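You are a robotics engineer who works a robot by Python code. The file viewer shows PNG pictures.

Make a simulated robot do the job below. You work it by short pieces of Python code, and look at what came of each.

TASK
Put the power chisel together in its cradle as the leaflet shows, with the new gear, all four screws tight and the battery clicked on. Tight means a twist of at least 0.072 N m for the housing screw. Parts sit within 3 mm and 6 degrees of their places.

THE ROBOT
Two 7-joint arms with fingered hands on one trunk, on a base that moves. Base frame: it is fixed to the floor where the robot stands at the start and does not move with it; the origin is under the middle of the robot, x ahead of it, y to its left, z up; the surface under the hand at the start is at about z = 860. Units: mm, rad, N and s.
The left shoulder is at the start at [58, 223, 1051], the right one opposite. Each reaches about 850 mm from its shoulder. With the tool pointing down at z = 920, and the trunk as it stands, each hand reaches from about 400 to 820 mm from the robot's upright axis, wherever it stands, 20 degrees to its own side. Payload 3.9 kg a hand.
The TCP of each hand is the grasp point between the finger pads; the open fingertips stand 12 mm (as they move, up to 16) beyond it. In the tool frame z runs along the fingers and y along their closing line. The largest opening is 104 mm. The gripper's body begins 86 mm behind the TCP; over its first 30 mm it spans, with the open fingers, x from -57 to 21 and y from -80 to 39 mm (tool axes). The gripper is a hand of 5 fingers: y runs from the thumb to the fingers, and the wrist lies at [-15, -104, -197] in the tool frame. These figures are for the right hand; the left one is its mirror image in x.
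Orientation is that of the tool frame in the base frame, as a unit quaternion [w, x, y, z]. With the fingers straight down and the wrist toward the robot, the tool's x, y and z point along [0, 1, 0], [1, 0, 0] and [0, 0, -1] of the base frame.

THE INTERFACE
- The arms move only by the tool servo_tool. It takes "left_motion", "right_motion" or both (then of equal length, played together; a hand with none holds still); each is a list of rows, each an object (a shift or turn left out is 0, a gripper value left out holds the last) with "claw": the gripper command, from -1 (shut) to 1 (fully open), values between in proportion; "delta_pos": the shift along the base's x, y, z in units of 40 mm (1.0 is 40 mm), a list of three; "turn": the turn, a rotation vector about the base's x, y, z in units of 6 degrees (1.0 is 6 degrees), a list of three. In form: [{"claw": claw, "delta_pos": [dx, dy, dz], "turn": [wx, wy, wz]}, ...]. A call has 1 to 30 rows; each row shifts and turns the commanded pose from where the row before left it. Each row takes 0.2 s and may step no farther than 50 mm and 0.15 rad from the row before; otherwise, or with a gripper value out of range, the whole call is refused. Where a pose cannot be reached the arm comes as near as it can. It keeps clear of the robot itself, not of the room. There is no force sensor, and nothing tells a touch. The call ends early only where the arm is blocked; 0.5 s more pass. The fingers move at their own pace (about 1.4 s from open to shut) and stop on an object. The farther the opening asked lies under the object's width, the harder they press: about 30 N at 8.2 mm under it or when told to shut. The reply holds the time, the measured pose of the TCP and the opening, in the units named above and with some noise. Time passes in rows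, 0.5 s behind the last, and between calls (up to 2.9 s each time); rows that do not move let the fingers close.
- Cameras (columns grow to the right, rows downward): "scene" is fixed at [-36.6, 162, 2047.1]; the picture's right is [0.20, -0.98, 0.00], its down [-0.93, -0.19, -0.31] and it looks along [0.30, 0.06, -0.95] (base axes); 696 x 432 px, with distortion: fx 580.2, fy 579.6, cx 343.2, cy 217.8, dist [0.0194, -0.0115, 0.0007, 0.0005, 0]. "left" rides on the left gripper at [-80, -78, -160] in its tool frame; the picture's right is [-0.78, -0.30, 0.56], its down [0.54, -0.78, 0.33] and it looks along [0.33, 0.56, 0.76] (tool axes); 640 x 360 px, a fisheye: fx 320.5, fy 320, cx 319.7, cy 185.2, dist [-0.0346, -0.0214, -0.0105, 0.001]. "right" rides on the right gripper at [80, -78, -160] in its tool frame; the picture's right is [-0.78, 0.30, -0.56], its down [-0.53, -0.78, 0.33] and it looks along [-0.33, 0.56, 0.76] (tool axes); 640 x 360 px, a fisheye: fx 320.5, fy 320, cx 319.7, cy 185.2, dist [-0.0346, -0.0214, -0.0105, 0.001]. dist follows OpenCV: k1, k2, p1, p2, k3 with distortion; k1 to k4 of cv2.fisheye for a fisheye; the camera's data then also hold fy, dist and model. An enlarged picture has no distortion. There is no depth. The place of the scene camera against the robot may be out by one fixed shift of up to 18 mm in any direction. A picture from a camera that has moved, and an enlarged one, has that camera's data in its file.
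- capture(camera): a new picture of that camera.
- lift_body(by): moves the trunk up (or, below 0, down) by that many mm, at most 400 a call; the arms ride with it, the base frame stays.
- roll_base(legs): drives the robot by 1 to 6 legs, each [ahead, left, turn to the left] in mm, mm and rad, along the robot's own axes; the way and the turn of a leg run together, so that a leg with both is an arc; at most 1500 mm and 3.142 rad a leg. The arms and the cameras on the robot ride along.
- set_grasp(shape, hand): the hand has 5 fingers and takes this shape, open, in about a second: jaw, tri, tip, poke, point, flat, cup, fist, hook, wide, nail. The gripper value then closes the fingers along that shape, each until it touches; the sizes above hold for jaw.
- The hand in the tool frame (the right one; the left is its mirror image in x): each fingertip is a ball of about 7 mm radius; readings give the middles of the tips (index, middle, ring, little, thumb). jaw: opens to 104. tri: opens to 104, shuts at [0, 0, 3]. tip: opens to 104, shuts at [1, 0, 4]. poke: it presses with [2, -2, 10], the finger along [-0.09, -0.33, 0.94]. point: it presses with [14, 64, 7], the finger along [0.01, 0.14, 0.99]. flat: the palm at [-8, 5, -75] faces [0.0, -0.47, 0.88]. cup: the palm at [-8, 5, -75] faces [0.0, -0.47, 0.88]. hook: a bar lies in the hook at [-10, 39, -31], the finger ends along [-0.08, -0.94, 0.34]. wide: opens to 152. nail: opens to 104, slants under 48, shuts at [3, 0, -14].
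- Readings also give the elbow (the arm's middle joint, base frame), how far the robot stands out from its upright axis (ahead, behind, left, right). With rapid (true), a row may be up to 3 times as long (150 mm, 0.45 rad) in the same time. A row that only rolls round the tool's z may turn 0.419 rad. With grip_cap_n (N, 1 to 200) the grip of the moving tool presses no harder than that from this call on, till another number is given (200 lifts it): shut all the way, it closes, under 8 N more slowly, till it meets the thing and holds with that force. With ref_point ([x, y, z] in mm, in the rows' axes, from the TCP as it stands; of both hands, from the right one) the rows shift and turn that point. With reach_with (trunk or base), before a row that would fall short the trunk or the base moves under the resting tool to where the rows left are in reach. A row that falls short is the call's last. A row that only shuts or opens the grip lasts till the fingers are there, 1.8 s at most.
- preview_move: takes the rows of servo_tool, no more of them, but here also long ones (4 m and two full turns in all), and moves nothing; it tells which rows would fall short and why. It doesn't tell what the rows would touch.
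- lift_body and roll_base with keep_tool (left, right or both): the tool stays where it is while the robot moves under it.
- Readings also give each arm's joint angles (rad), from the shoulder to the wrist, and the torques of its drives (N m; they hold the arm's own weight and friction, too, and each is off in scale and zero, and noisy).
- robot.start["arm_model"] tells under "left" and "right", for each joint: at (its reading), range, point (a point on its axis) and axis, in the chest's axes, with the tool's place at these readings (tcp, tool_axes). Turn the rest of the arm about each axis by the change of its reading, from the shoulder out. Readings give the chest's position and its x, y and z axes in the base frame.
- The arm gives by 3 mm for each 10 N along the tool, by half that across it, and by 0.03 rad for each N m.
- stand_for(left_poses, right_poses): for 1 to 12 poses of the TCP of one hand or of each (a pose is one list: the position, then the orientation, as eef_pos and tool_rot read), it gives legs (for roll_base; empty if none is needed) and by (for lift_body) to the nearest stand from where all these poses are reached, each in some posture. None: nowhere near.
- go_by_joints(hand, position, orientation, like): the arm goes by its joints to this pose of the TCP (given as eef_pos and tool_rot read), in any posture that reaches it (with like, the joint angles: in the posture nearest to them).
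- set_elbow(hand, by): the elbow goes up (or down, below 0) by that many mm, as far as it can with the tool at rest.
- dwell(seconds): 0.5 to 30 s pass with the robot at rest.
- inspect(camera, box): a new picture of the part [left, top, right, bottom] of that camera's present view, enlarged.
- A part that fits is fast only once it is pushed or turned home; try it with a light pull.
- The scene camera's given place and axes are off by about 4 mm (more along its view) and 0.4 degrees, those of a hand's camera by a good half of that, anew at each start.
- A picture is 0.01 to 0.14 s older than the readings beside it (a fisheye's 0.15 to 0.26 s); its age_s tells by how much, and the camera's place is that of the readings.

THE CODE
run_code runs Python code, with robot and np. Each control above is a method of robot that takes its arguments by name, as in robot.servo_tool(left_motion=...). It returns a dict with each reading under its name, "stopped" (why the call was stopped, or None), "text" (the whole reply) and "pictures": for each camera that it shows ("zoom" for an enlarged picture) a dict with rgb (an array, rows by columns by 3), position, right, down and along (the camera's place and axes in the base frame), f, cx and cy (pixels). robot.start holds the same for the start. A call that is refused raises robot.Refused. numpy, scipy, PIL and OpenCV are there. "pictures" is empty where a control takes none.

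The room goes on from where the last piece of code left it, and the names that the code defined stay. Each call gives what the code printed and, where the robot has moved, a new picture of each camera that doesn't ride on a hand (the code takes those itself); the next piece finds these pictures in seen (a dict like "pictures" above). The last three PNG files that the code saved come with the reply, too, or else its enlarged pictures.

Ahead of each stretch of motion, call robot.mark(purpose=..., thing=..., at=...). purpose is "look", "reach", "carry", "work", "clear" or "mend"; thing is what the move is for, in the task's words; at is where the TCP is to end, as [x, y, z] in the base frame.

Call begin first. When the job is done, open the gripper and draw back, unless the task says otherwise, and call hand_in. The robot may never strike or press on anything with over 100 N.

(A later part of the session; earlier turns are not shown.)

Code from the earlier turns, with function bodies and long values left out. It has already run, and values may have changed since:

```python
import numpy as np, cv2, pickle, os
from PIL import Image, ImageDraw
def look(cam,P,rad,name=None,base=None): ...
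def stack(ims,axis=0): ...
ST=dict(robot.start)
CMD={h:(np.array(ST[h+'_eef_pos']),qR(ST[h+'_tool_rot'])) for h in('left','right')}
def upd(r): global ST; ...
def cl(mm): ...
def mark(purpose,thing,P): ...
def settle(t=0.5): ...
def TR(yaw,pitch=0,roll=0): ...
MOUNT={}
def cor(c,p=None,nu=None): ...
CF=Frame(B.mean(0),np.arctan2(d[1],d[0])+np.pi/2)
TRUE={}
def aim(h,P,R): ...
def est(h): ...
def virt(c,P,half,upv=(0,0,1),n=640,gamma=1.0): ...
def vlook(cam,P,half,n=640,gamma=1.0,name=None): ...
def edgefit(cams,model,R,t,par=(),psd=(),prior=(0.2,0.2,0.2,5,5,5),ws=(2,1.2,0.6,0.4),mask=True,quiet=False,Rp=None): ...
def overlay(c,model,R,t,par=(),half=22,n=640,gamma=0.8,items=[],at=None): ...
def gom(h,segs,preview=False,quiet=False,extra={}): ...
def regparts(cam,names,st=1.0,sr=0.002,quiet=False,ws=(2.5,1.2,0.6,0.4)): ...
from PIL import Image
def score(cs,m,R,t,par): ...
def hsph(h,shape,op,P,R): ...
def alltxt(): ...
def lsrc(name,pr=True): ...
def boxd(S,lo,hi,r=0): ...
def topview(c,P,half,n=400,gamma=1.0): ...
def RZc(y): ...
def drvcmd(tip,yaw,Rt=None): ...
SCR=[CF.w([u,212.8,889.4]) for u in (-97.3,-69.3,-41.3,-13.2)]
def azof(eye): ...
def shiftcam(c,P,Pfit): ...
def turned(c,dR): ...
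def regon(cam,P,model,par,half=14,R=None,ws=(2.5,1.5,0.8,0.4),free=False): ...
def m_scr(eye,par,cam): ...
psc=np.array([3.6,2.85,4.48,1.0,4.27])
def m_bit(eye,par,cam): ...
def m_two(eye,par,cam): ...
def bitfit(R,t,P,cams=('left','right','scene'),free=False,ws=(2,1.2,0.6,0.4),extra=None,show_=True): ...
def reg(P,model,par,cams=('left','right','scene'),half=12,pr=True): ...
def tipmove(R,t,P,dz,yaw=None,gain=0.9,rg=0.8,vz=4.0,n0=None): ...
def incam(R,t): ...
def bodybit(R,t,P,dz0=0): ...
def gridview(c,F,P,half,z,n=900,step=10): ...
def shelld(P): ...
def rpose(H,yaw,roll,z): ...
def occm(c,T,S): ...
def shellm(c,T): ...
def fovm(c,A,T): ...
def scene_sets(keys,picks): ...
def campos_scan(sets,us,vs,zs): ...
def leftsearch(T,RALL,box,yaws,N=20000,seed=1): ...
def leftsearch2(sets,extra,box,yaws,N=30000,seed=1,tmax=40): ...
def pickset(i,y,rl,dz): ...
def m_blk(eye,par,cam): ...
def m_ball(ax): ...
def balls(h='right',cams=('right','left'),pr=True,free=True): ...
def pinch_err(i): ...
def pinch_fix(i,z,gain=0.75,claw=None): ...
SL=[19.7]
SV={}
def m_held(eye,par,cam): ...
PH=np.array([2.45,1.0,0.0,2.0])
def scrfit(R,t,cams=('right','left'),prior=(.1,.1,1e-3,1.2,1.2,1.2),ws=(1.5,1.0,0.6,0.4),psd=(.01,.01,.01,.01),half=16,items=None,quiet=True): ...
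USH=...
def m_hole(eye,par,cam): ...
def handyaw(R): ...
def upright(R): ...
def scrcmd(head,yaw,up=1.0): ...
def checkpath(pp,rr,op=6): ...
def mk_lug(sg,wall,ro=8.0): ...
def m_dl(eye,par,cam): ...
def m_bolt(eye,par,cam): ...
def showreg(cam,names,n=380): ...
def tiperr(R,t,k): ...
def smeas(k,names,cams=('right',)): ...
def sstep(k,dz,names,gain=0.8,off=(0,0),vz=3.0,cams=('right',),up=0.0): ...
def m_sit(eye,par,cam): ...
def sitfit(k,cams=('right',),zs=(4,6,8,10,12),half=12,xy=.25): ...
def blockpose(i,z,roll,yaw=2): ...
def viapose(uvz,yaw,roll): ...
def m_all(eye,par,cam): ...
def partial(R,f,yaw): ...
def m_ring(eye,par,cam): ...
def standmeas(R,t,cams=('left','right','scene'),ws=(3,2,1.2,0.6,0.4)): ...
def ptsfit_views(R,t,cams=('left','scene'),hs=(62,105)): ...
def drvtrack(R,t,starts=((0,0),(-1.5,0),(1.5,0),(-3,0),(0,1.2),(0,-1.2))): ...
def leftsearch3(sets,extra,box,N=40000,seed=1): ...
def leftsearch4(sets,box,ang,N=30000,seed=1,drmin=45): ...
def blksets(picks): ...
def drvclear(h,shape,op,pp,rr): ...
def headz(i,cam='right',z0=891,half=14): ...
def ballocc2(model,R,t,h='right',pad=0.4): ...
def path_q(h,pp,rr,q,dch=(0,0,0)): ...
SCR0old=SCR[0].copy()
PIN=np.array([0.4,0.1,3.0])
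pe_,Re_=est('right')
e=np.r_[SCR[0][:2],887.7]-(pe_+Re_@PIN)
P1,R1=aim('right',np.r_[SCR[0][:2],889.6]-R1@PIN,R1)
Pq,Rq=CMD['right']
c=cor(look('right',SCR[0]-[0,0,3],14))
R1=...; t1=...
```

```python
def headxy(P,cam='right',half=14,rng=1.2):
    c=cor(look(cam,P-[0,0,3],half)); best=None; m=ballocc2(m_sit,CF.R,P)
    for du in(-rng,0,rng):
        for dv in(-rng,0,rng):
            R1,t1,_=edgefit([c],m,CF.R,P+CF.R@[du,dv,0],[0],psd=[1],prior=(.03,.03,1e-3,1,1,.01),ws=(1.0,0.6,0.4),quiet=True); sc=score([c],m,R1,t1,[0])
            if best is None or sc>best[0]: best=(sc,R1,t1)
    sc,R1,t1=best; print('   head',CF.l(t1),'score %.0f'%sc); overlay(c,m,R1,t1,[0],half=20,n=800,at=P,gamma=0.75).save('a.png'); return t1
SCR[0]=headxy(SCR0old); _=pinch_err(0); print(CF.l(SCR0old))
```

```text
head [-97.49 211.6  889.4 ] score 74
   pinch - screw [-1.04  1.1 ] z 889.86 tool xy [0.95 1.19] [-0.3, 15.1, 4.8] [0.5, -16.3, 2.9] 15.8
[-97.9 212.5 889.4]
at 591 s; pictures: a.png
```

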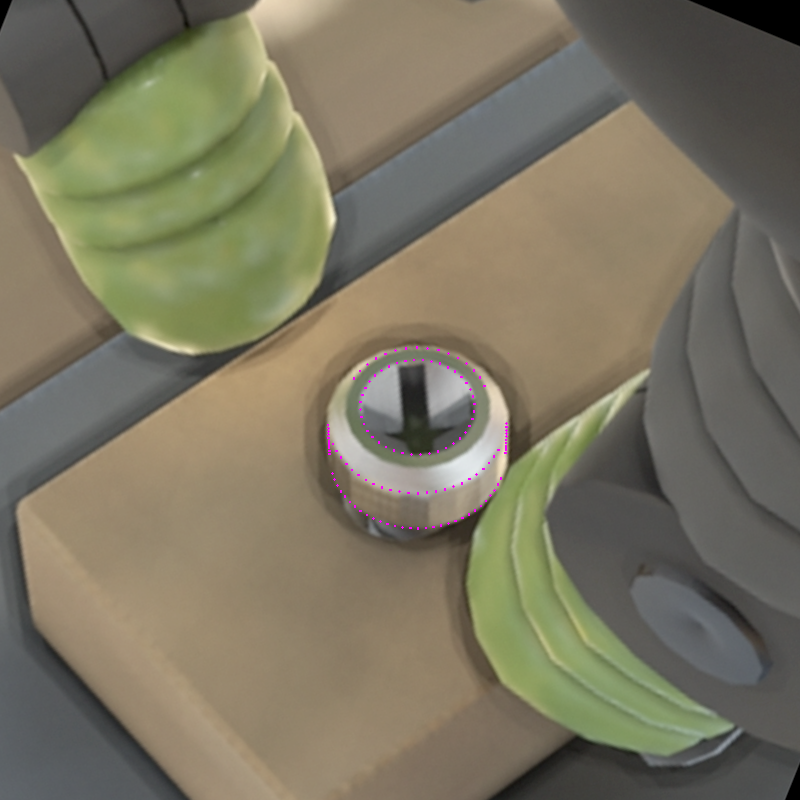

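```python
SCR[0]=CF.w([-97.6,212.3,889.4]); PIN=np.array([0.3,0.1,3.0])
_=pinch_fix(0,887.9,gain=0.8); Image.fromarray(vlook('right',SCR[0],20,n=800,gamma=0.75)['rgb']).save('a.png'); print(CF.R.T@TRUE['right'][0])
```

```text
pinch - screw [-0.55  0.75] z 887.65 tool xy [0.49 0.8 ] [-0.3, 15.1, 4.8] [0.5, -16.3, 2.9] 15.9
[ 0.22  1.83 -0.29]
at 592 s; pictures: scene, a.png
```

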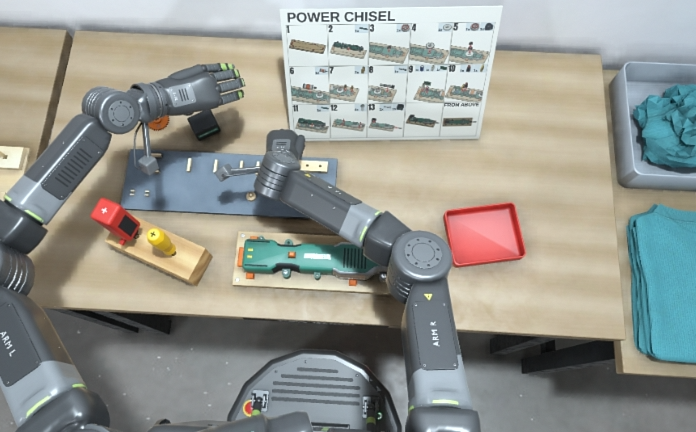

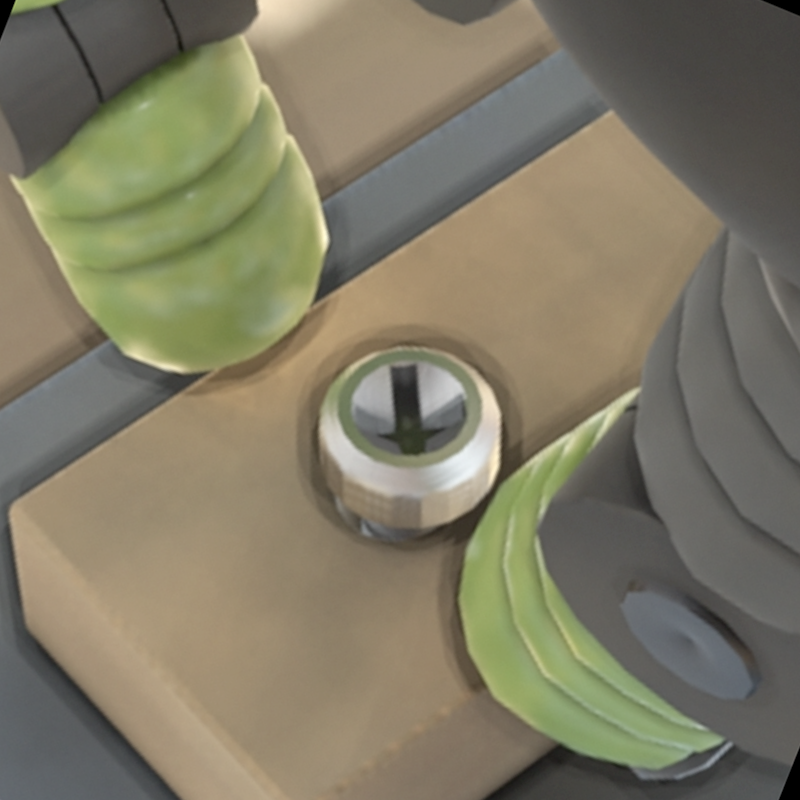

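```python
pe_,Re_=est('right'); e=np.r_[SCR[0][:2],887.0]-(pe_+Re_@PIN); e[:2]*=0.8; Pq,Rq=CMD['right']
mark('reach','screw',Pq+e)
gom('right',[([(Pq+e,Rq)],dict(n=1)),([(Pq+e,Rq)],dict(n=2,claw=cl(9.0)))],quiet=True); settle(); regparts('right',['blk']); pinch_err(0)
def headz(i,cam='right',z0=891,half=14,xy=.5):
    SV['depth']=z0-880.85; best=None; c=cor(look(cam,np.r_[SCR[i][:2],z0-5],half*1.2)); pe_,Re_=est('right'); F=np.array(ST['right_fingertips'])[[0,4]]@Re_.T+pe_
    mid=(F[0]*7.8+F[1]*7.0)/14.8; m=ballocc2(m_held,CF.R,np.r_[mid[:2],z0])
    for z in(z0-1.4,z0-0.5,z0+0.5,z0+1.4):
        for du in(-0.6,0.6):
            t=np.r_[mid[:2],z]+CF.R@[du,0,0]
            Ra,ta,pa=edgefit([c],m,CF.R,t,PH,psd=[.01]*4,prior=(.03,.03,1e-3,xy,xy*0.6,2),ws=(1.0,0.6,0.4),quiet=True); sc=score([c],m,Ra,ta,pa)
            if best is None or sc>best[0]: best=(sc,Ra,ta,pa,m)
    sc,Ra,ta,pa,m=best
    print('   t %.1f head - block place'%ST['time'],CF.R.T@(ta-SCR[i]),'lean',np.degrees(-(CF.R.T@Ra[:,2])[:2]),'score %.0f'%sc,'| in tool',Re_.T@(ta-pe_),'| index',CF.R.T@(F[0]-ta),'thumb',CF.R.T@(F[1]-ta))
    overlay(c,m,Ra,ta,pa,half=half,n=800,at=ta-[0,0,5],gamma=0.75).save('a.png'); return Ra,ta
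Rs_,ts_=headz(0,z0=889.9)
```

```text
right true [-97.48 212.99 890.7 ] yaw 4.71 true-cmd [0.14 2.53 0.41] blk 116/127
   pinch - screw [-0.19  0.85] z 887.71 tool xy [0.12 0.86] [1.1, 9.6, 3.5] [0.1, -12.0, 3.0] 10.3
   t 593.7 head - block place [-0.25  0.2   0.58] lean [0.32 0.33] score 28 | in tool [ 0.41 -0.47  0.71] | index [-1.52 10.06 -2.49] thumb [  1.25 -11.39  -2.62]
at 594 s; pictures: scene, a.png
```

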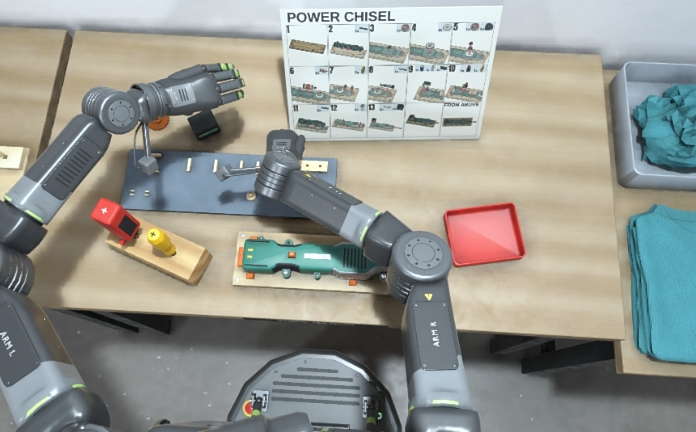

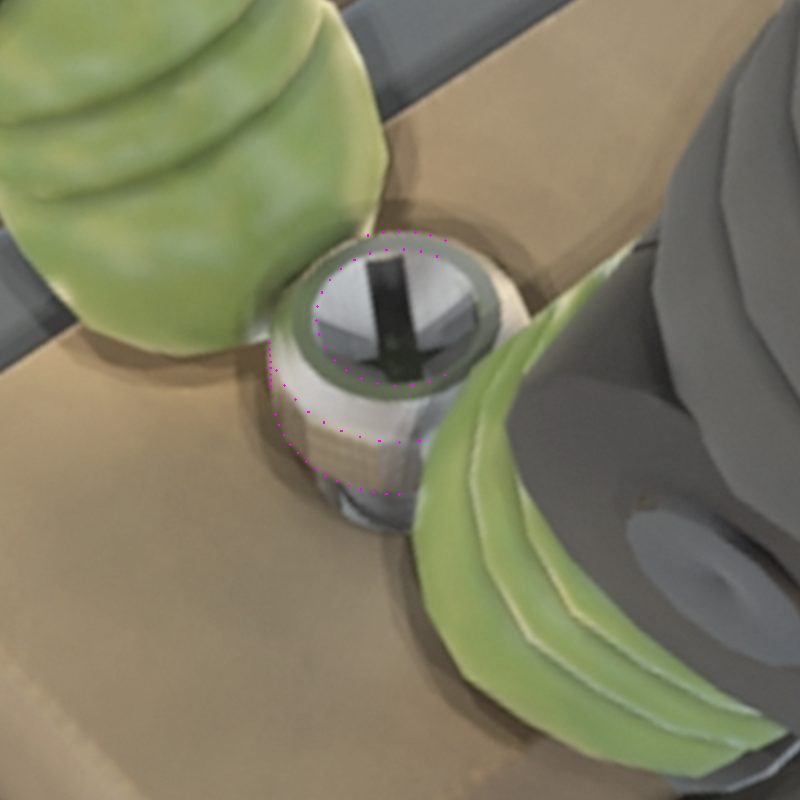

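```python
mark('carry','screw',CMD['right'][0]+[0,0,7])
Pq,Rq=CMD['right']
gom('right',[([(Pq+CF.R@[-0.2,0.8,7.5],Rq)],dict(n=3))],quiet=True)
settle(0.7); regparts('right',['blk']); pinch_err(0); Rs_,ts_=headz(0,z0=896)
```

```text
right true [-97.47 213.11 896.99] yaw 4.69 true-cmd [ 0.35  1.85 -0.8 ] blk 127/146
   pinch - screw [-0.18  0.97] z 893.99 tool xy [0.1  0.98] [0.8, 9.9, 3.8] [0.7, -11.6, 3.7] 6.7
   t 595.5 head - block place [-0.38  0.69  5.49] lean [ 2.54 -1.44] score 48 | in tool [ 0.53 -0.13  2.1 ] | index [-1.09 10.02 -1.42] thumb [  0.76 -11.39  -1.93]
at 596 s; pictures: scene, a.png
```

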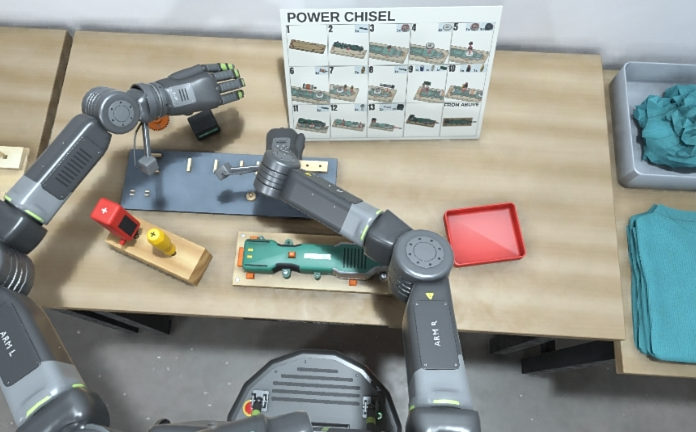

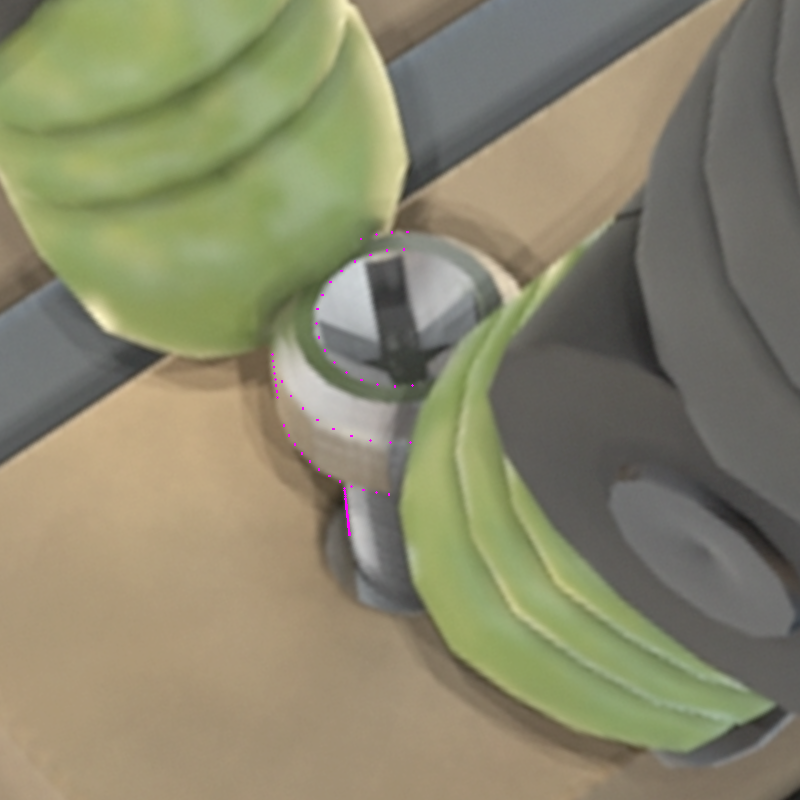

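```python
Image.open('a.png').save('b.png'); settle(1.0); regparts('right',['blk'],quiet=True); pinch_err(0); Rs_,ts_=headz(0,z0=895.3)
regparts('left',['blk']); Image.fromarray(vlook('left',ts_-[0,0,5],16,n=800,gamma=0.75)['rgb']).save('c.png')
```

```text
pinch - screw [-0.11  1.06] z 893.72 tool xy [0.02 1.07] [1.3, 8.9, 3.4] [0.3, -9.6, 2.1] 7.3
   t 596.5 head - block place [0.08 1.   4.74] lean [ 1.64 -0.92] score 36 | in tool [0.11 0.04 2.58] | index [-1.91  8.76 -0.57] thumb [ 0.6  -9.63  0.2 ]
  left true [-205.48  267.56 1072.15] yaw -79.90 true-cmd [-0.48 -0.44  0.15] blk 89/104
at 597 s; pictures: scene, b.png, a.png, c.png
```

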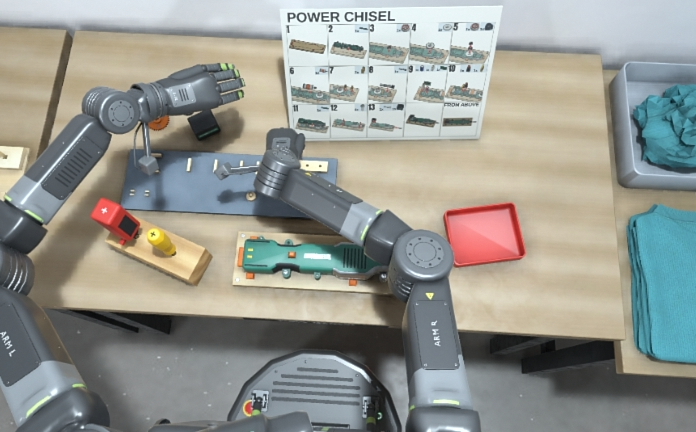

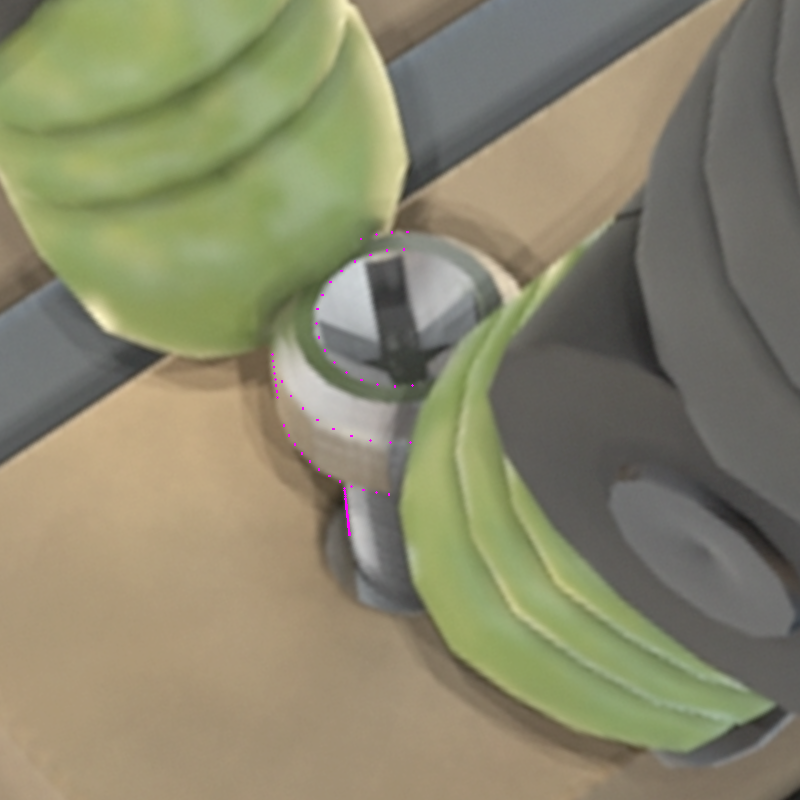

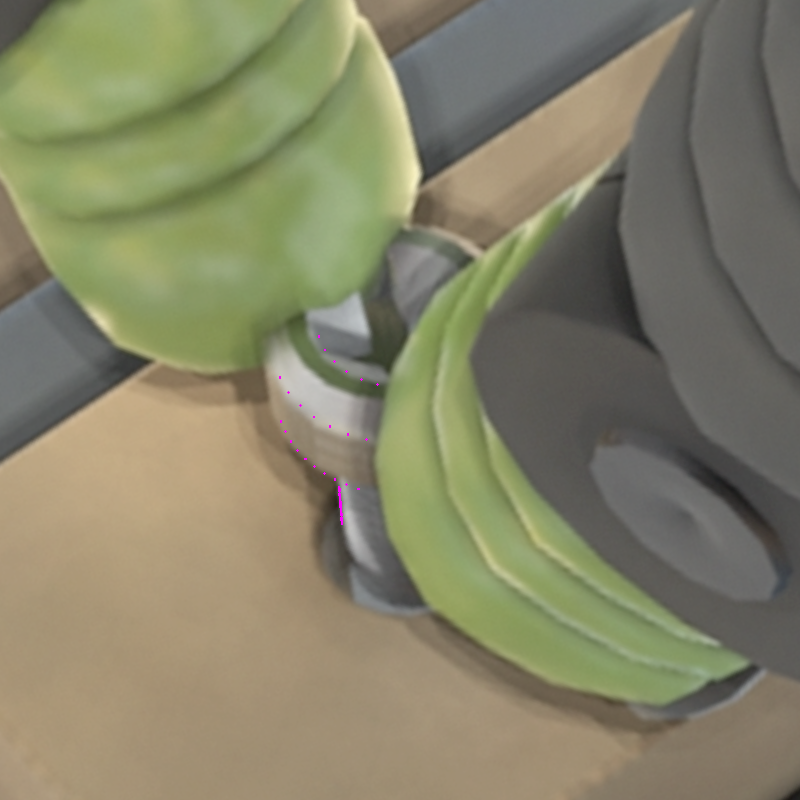

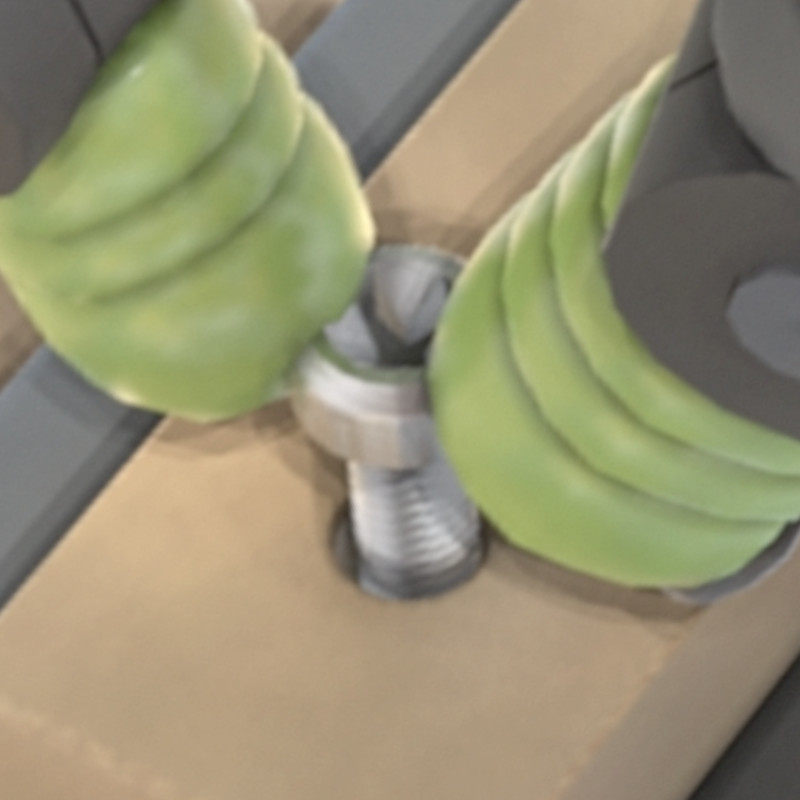

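```python
r=upd(robot.servo_tool(right_motion=[{'claw':cl(9.0)}]*2,grip_cap_n=6)); print(r['text'][:900])
regparts('right',['blk'],quiet=True); pinch_err(0); Rs_,ts_=headz(0,z0=894.5)
Image.fromarray(vlook('left',ts_-[0,0,5],16,n=800,gamma=0.75)['rgb']).save('c.png')
```

```text
time: 597.4
left_eef_pos: [456.5, 518.0, 1071.7]
left_tool_rot: [0.073, 0.937, 0.184, 0.289]
left_opening: 73.0
left_shape: jaw
left_fingertips: [[-5.1, 43.7, 3.4], [12.5, 43.0, 3.5], [27.7, 43.2, -0.7], [43.4, 44.8, -13.3], [-0.4, -43.6, 2.2]]
left_joint angles: [1.443, 0.771, -1.452, 1.286, 2.021, -0.642, -1.297]
left_joint torques: [16.63, 1.17, 6.09, 0.38, 0.46, 0.68, 0.01]
left_elbow: [33.1, 713.2, 1221.3]
right_eef_pos: [417.8, 402.8, 898.5]
right_tool_rot: [0.01, 0.624, 0.781, 0.01]
right_opening: 6.7
right_shape: tip
right_fingertips: [[1.3, 11.0, 3.7], [-9.0, -3.6, -51.4], [-25.1, -7.7, -59.6], [-36.6, -7.4, -64.3], [1.2, -11.2, 2.6]]
right_joint angles: [1.225, -0.012, -1.517, 1.025, 0.623, -1.103, 1.161]
right_joint torques: [16.6, -1.29, 5.16, 1.53, -0.77, 0.28, 0.17]
right_elbow: [185.5, 92.1, 1141.1]
right joints allow a turn about the tool's z of: [0.698, -1.222]
trunk tra
   pinch - screw [-0.07  1.03] z 893.82 tool xy [-0.01  1.04] [1.3, 11.0, 3.7] [1.2, -11.2, 2.6] 6.7
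   t 597.4 head - block place [-0.25  1.34  4.53] lean [ 1.78 -1.13] score 47 | in tool [0.46 0.42 2.9 ] | index [-1.7  10.49 -0.5 ] thumb [  0.2  -11.65  -0.03]
at 597 s; pictures: scene, a.png, c.png
```

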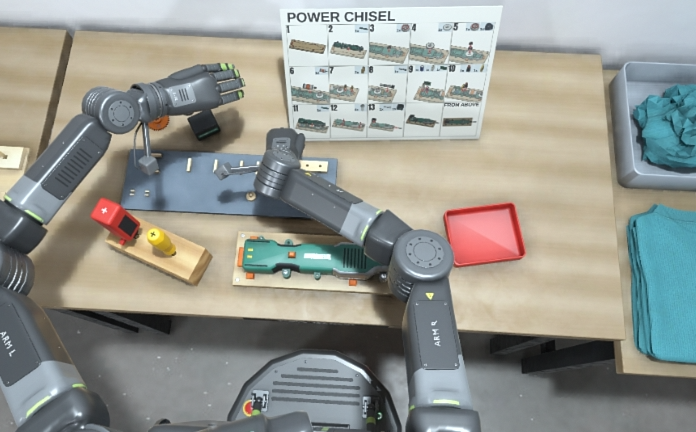

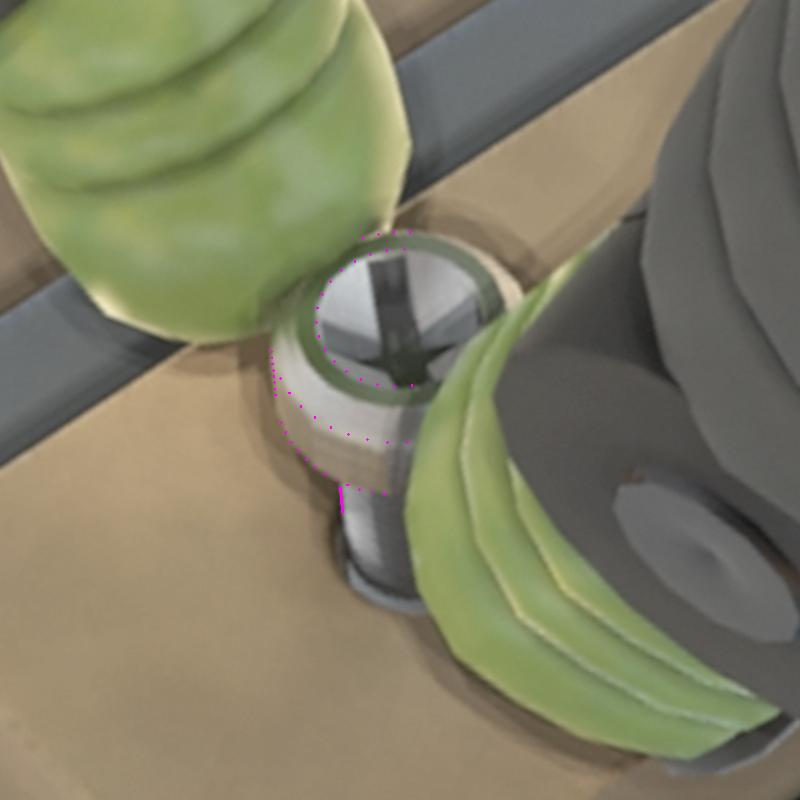

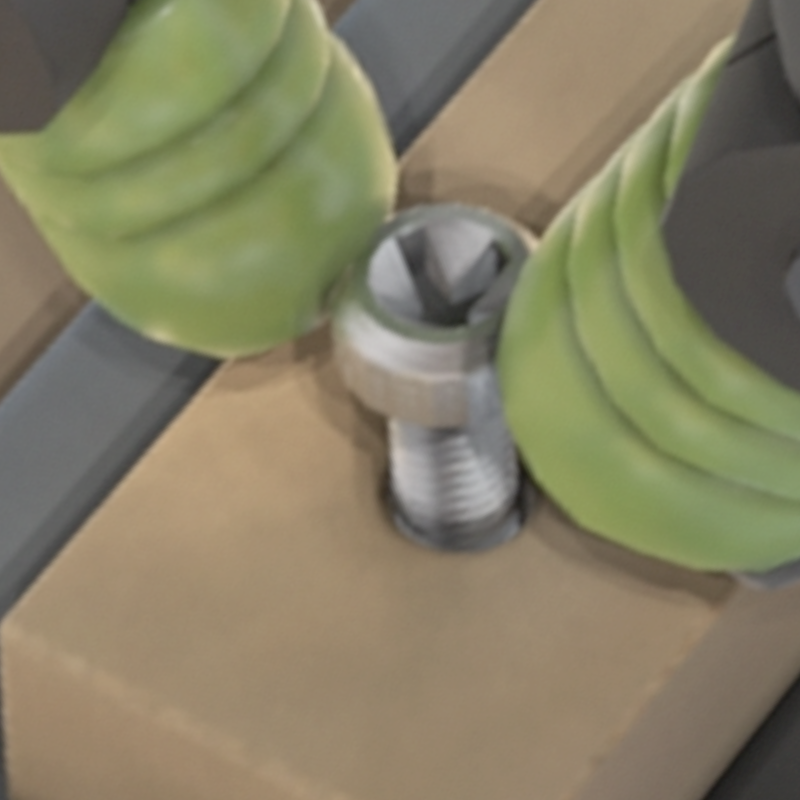

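```python
def handcrop(h='right',half=13,n=620,at=(0,0,7)):
    pe_,Re_=est(h); P=pe_+Re_@np.array(at,float); c=cor(look(h,P,half*1.2)); v=virt(c,P,half,n=n,gamma=0.75,upv=-Re_[:,2]); I=Image.fromarray(v['rgb']); d=ImageDraw.Draw(I)
    for k in range(0,n,n//13): d.line([k,0,k,8],fill=(255,0,0)); d.line([0,k,8,k],fill=(255,0,0))
    return I
I0=handcrop(); settle(1.5); regparts('right',['blk'],quiet=True); I1=handcrop(); pinch_err(0)
stack([I0,I1,Image.blend(I0,I1,0.5)],1).save('a.png')
```

```text
pinch - screw [-0.02  1.14] z 893.61 tool xy [-0.07  1.13] [1.0, 9.5, 3.4] [1.2, -11.2, 2.6] 8.8
at 599 s; pictures: scene, a.png
```

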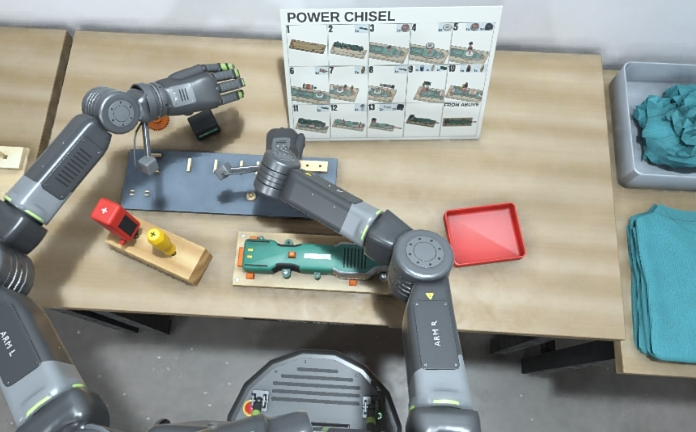

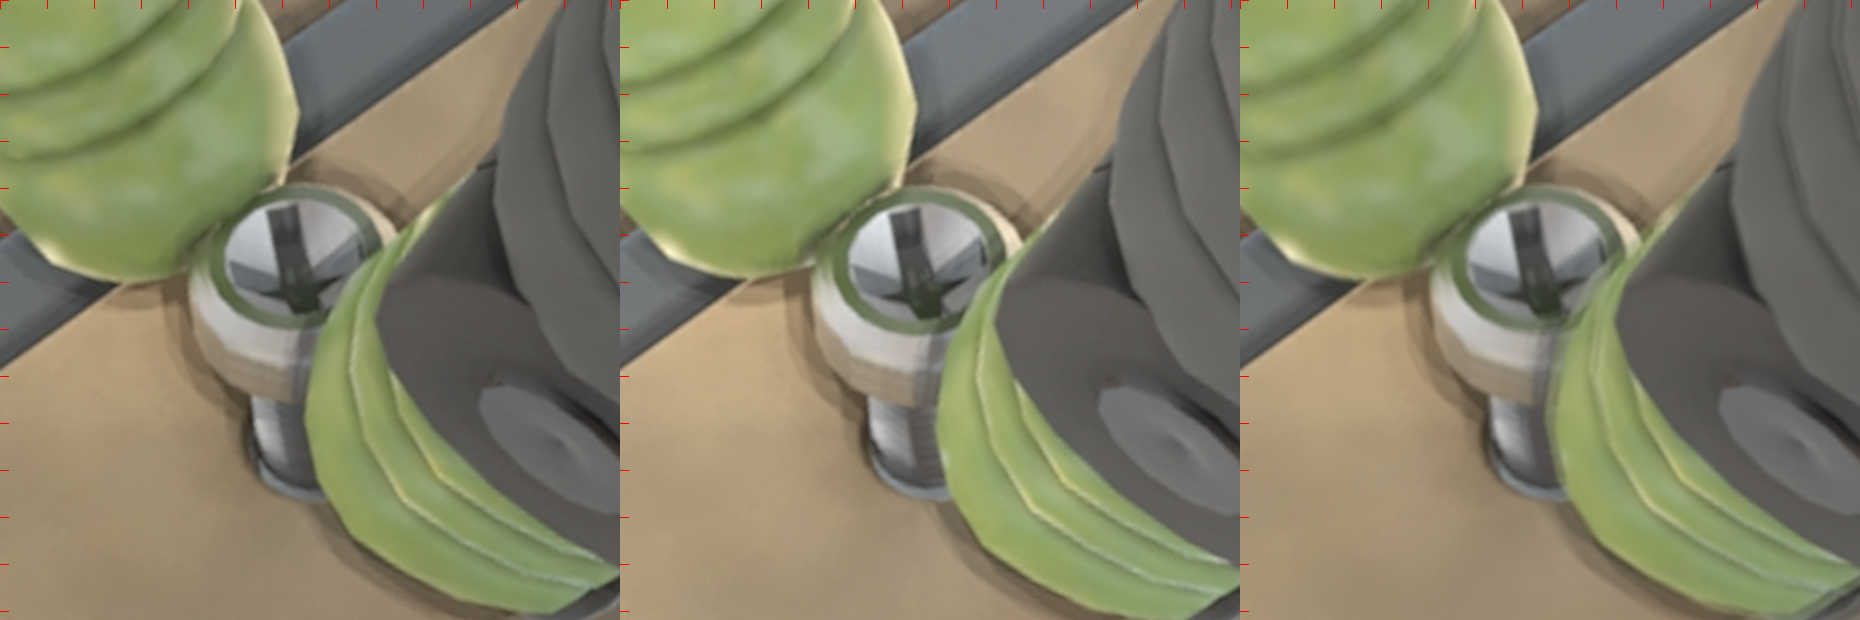

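```python
settle(2.0); regparts('right',['blk'],quiet=True); I2=handcrop(); pinch_err(0)
stack([I1,I2,Image.blend(I1,I2,0.5)],1).save('a.png')
```

```text
pinch - screw [0.02 1.11] z 893.69 tool xy [-0.11  1.1 ] [1.0, 12.3, 3.9] [0.1, -12.1, 3.4] 9.5
at 601 s; pictures: scene, a.png
```

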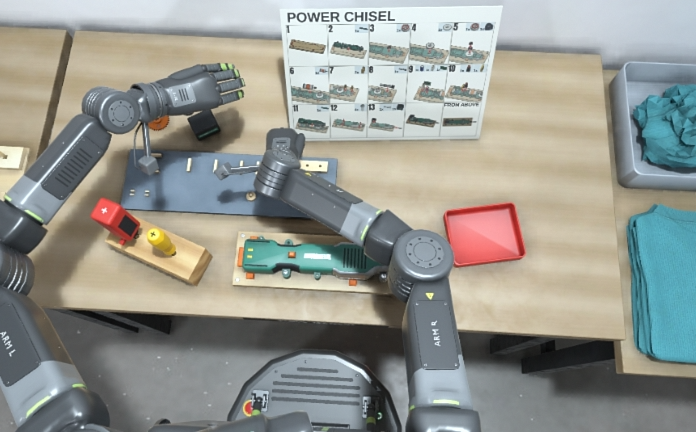

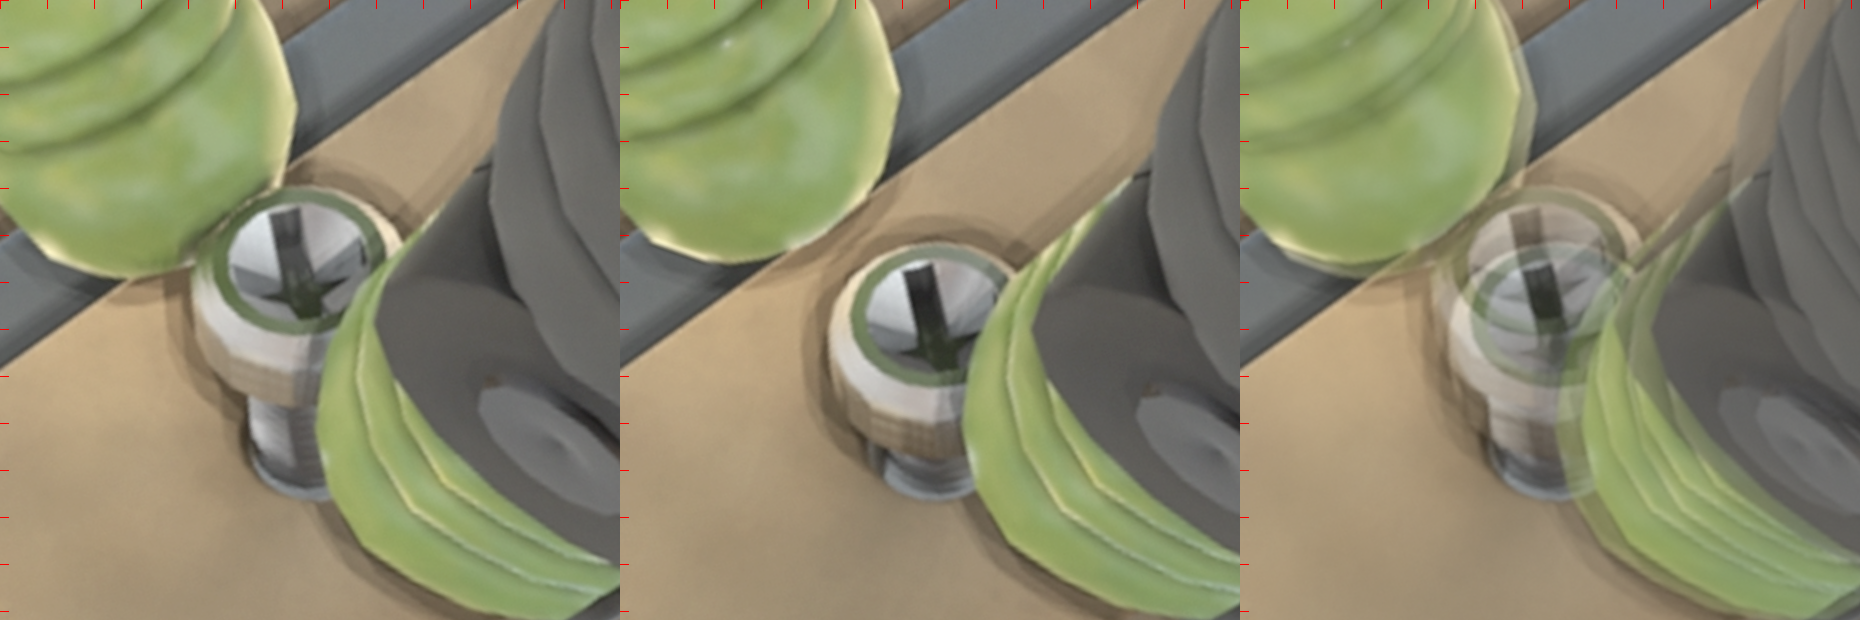

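```python
th0=headxy(SCR0old); SCR[0]=np.r_[0.6*th0[:2]+0.4*SCR0old[:2],889.4]
pe_,Re_=est('right'); e=np.r_[SCR[0][:2],887.9]-(pe_+Re_@PIN); e[:2]*=0.9; Pq,Rq=CMD['right']; print(CF.R.T@e)
mark('mend','screw',Pq+e)
gom('right',[([(Pq+[e[0],e[1],0],Rq)],dict(n=1,claw=cl(15.5))),([(Pq+e,Rq)],dict(n=2))],quiet=True); settle(); regparts('right',['blk']); pinch_err(0); th0=headxy(SCR0old)
```

```text
head [-97.17 213.29 889.4 ] score 46
[ 0.11 -0.39 -5.79]
  right true [-97.53 212.63 891.  ] yaw 4.67 true-cmd [ 0.18  1.77 -1.  ] blk 119/133
   pinch - screw [-0.38 -0.18] z 888.00 tool xy [ 0.39 -0.15] [1.1, 15.3, 4.1] [-0.2, -15.9, 3.1] 15.4
   head [-97.14 213.15 889.4 ] score 79
at 603 s; pictures: scene, a.png
```

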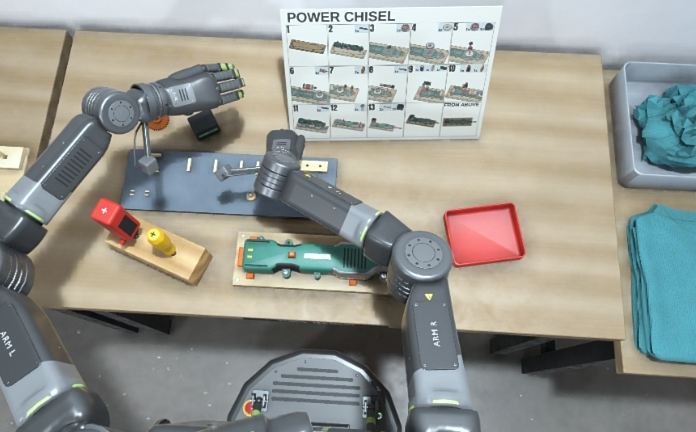

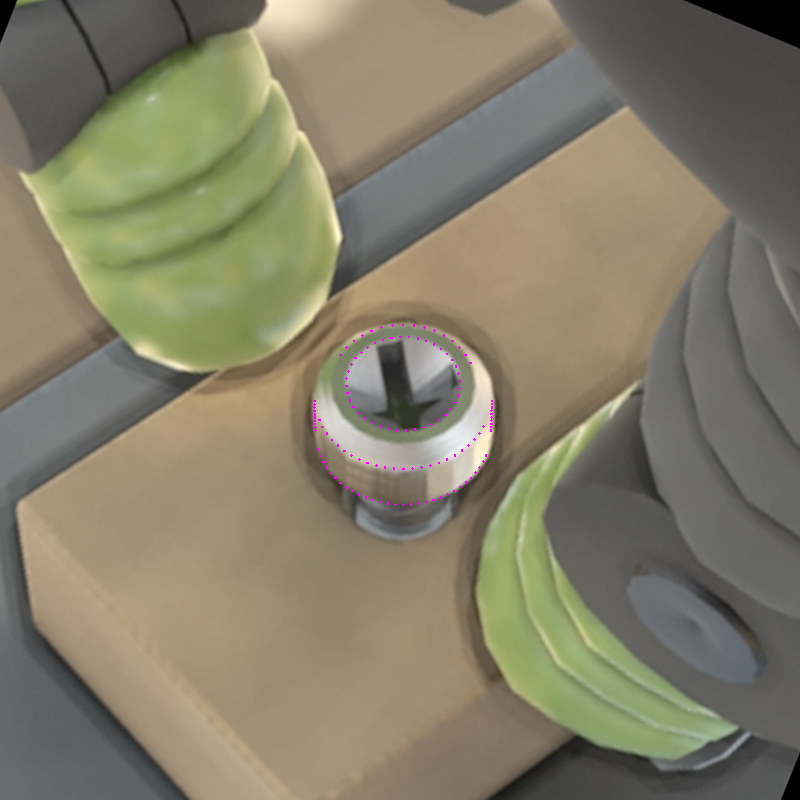

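```python
SCR[0]=CF.w([-97.3,212.7,889.4]); pe_,Re_=est('right'); e=np.r_[SCR[0][:2],887.0]-(pe_+Re_@PIN); Pq,Rq=CMD['right']
mark('reach','screw',Pq+e)
gom('right',[([(Pq+e,Rq)],dict(n=1)),([(Pq+e,Rq)],dict(n=3,claw=cl(5.5)))],quiet=True,extra={'grip_cap_n':12}); settle(); regparts('right',['blk']); pinch_err(0); I0=handcrop()
Rs_,ts_=headz(0,z0=889.9)
Pq,Rq=CMD['right']; mark('carry','screw',Pq+[0,0,7])
gom('right',[([(Pq+CF.R@[-0.2,0.2,7.5],Rq)],dict(n=3))],quiet=True); settle(); regparts('right',['blk']); pinch_err(0); I1=handcrop()
settle(1.5); regparts('right',['blk'],quiet=True); pinch_err(0); I2=handcrop(); Rs_,ts_=headz(0,z0=895.6)
stack([I0,I1,I2],1).save('b.png')
```

```text
right true [-96.17 212.15 891.37] yaw 4.58 true-cmd [1.   1.38 0.37] blk 121/137
   pinch - screw [ 0.82 -0.39] z 888.37 tool xy [-0.79 -0.45] [1.3, 11.7, 3.6] [0.7, -10.9, 3.0] 7.9
   t 604.9 head - block place [ 0.5   0.47 -0.53] lean [0.4  0.23] score 25 | in tool [0.55 1.   2.52] | index [-1.6  10.63 -0.76] thumb [  0.8  -11.86  -0.82]
  right true [-97.04 211.97 898.01] yaw 4.63 true-cmd [ 0.33  1.   -0.49] blk 115/139
   pinch - screw [-0.05 -0.57] z 895.01 tool xy [ 0.09 -0.56] [1.1, 10.2, 5.1] [0.7, -10.9, 3.0] 4.7
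   pinch - screw [ 0.12 -0.46] z 895.11 tool xy [-0.08 -0.47] [1.1, 10.2, 5.1] [0.7, -10.9, 3.0] 4.7
   t 608.7 head - block place [ 0.73 -0.6   6.01] lean [ 1.14 -0.7 ] score 42 | in tool [-0.3  -0.08  2.7 ] | index [-2.22 10.2  -2.11] thumb [ -0.12 -10.85  -0.61]
at 609 s; pictures: scene, a.png, b.png
```

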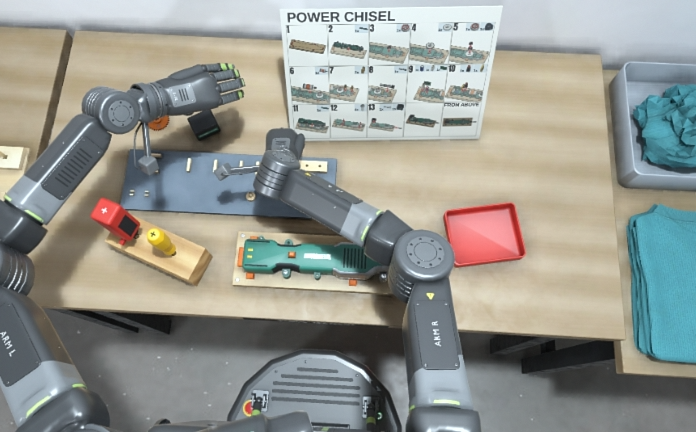

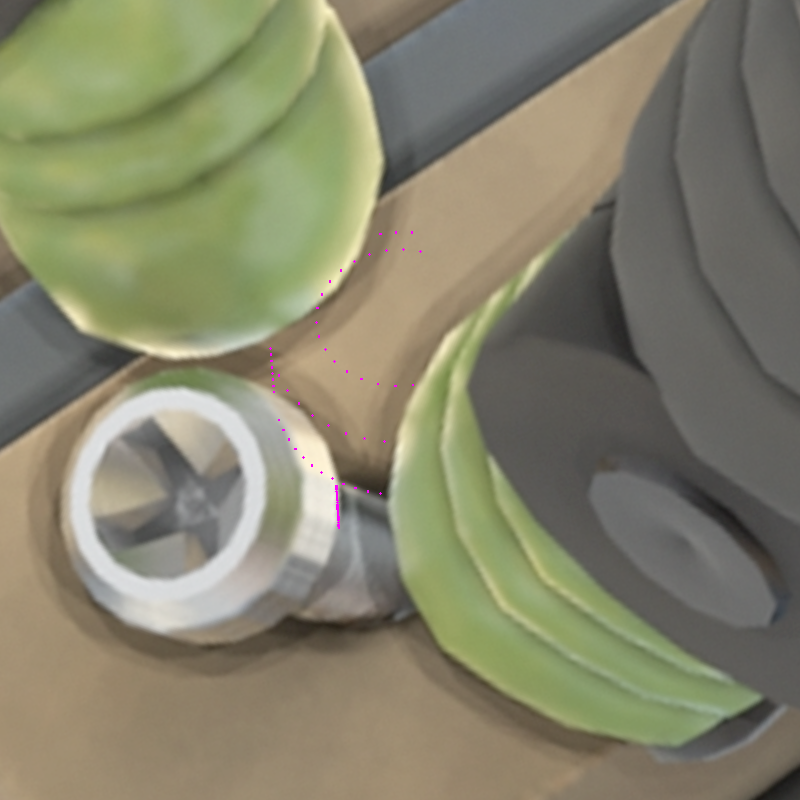

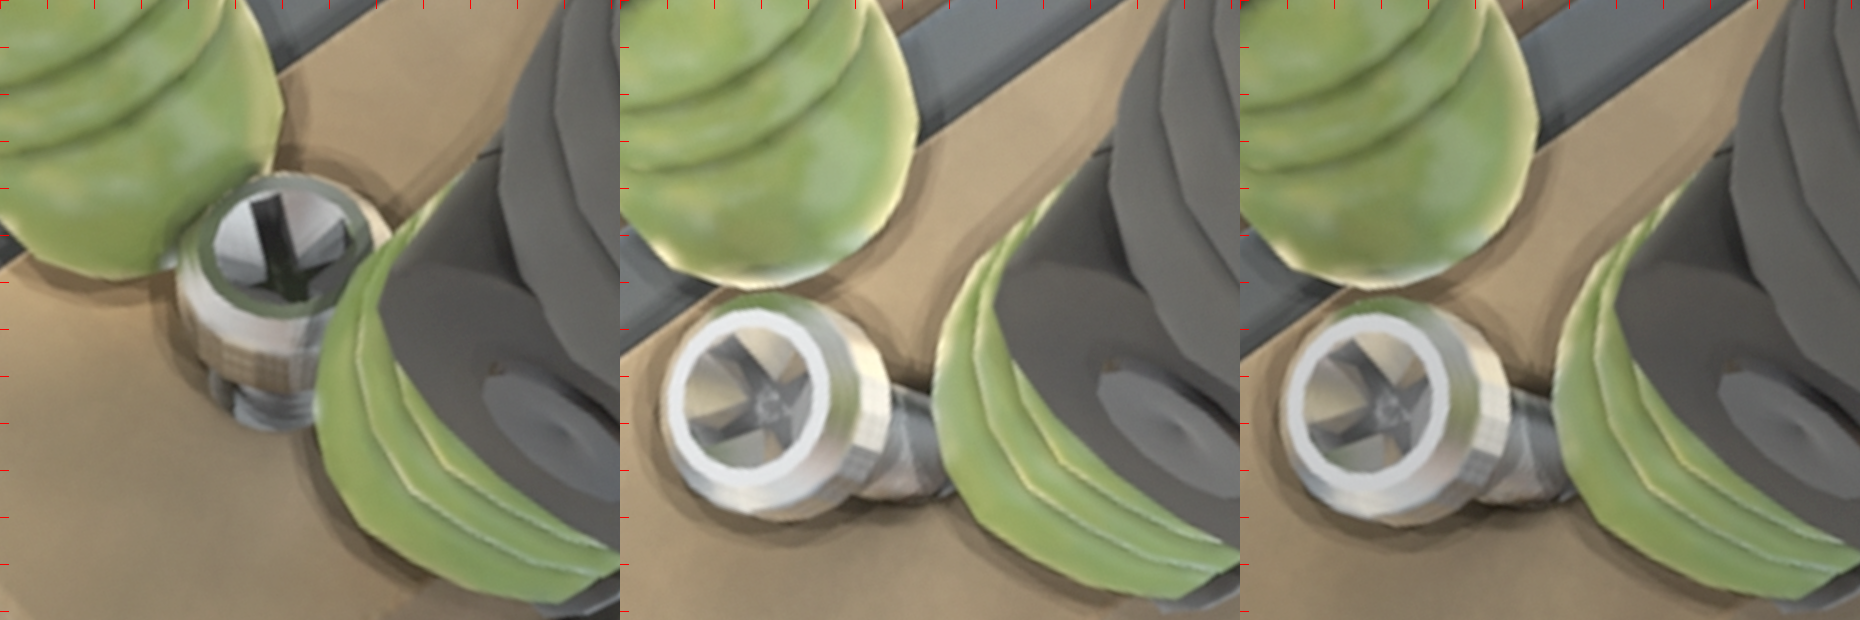

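```python
regparts('left',['blk']); C_=CF.w([-101,212.5,886])
cs=[cor(look(c,C_,22)) for c in('right','left','scene')]; vs=[virt(c,C_,18,n=640,gamma=0.75,upv=(0,0,1) if c['cam']!='scene' else CF.R[:,1]) for c in cs]
stack([Image.fromarray(v['rgb']) for v in vs],1).save('a.png'); _=lsrc('m_scr'); _=lsrc('m_sit'); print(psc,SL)
```

```text
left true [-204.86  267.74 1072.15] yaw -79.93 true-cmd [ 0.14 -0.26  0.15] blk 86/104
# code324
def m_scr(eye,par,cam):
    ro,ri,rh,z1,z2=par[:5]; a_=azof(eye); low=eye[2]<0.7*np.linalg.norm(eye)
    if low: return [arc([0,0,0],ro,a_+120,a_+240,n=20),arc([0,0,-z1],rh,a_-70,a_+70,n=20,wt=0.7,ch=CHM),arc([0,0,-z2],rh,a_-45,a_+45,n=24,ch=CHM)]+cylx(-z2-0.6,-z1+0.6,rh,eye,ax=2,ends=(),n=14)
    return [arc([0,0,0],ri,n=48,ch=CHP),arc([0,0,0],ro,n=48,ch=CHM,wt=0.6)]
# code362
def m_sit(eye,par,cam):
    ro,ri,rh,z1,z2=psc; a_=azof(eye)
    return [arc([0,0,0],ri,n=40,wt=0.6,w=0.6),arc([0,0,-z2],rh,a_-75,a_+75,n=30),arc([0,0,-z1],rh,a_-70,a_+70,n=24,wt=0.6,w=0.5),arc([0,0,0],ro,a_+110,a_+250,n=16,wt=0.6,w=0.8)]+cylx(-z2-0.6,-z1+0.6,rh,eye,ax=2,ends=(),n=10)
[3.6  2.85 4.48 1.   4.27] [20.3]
at 609 s; pictures: a.png
```

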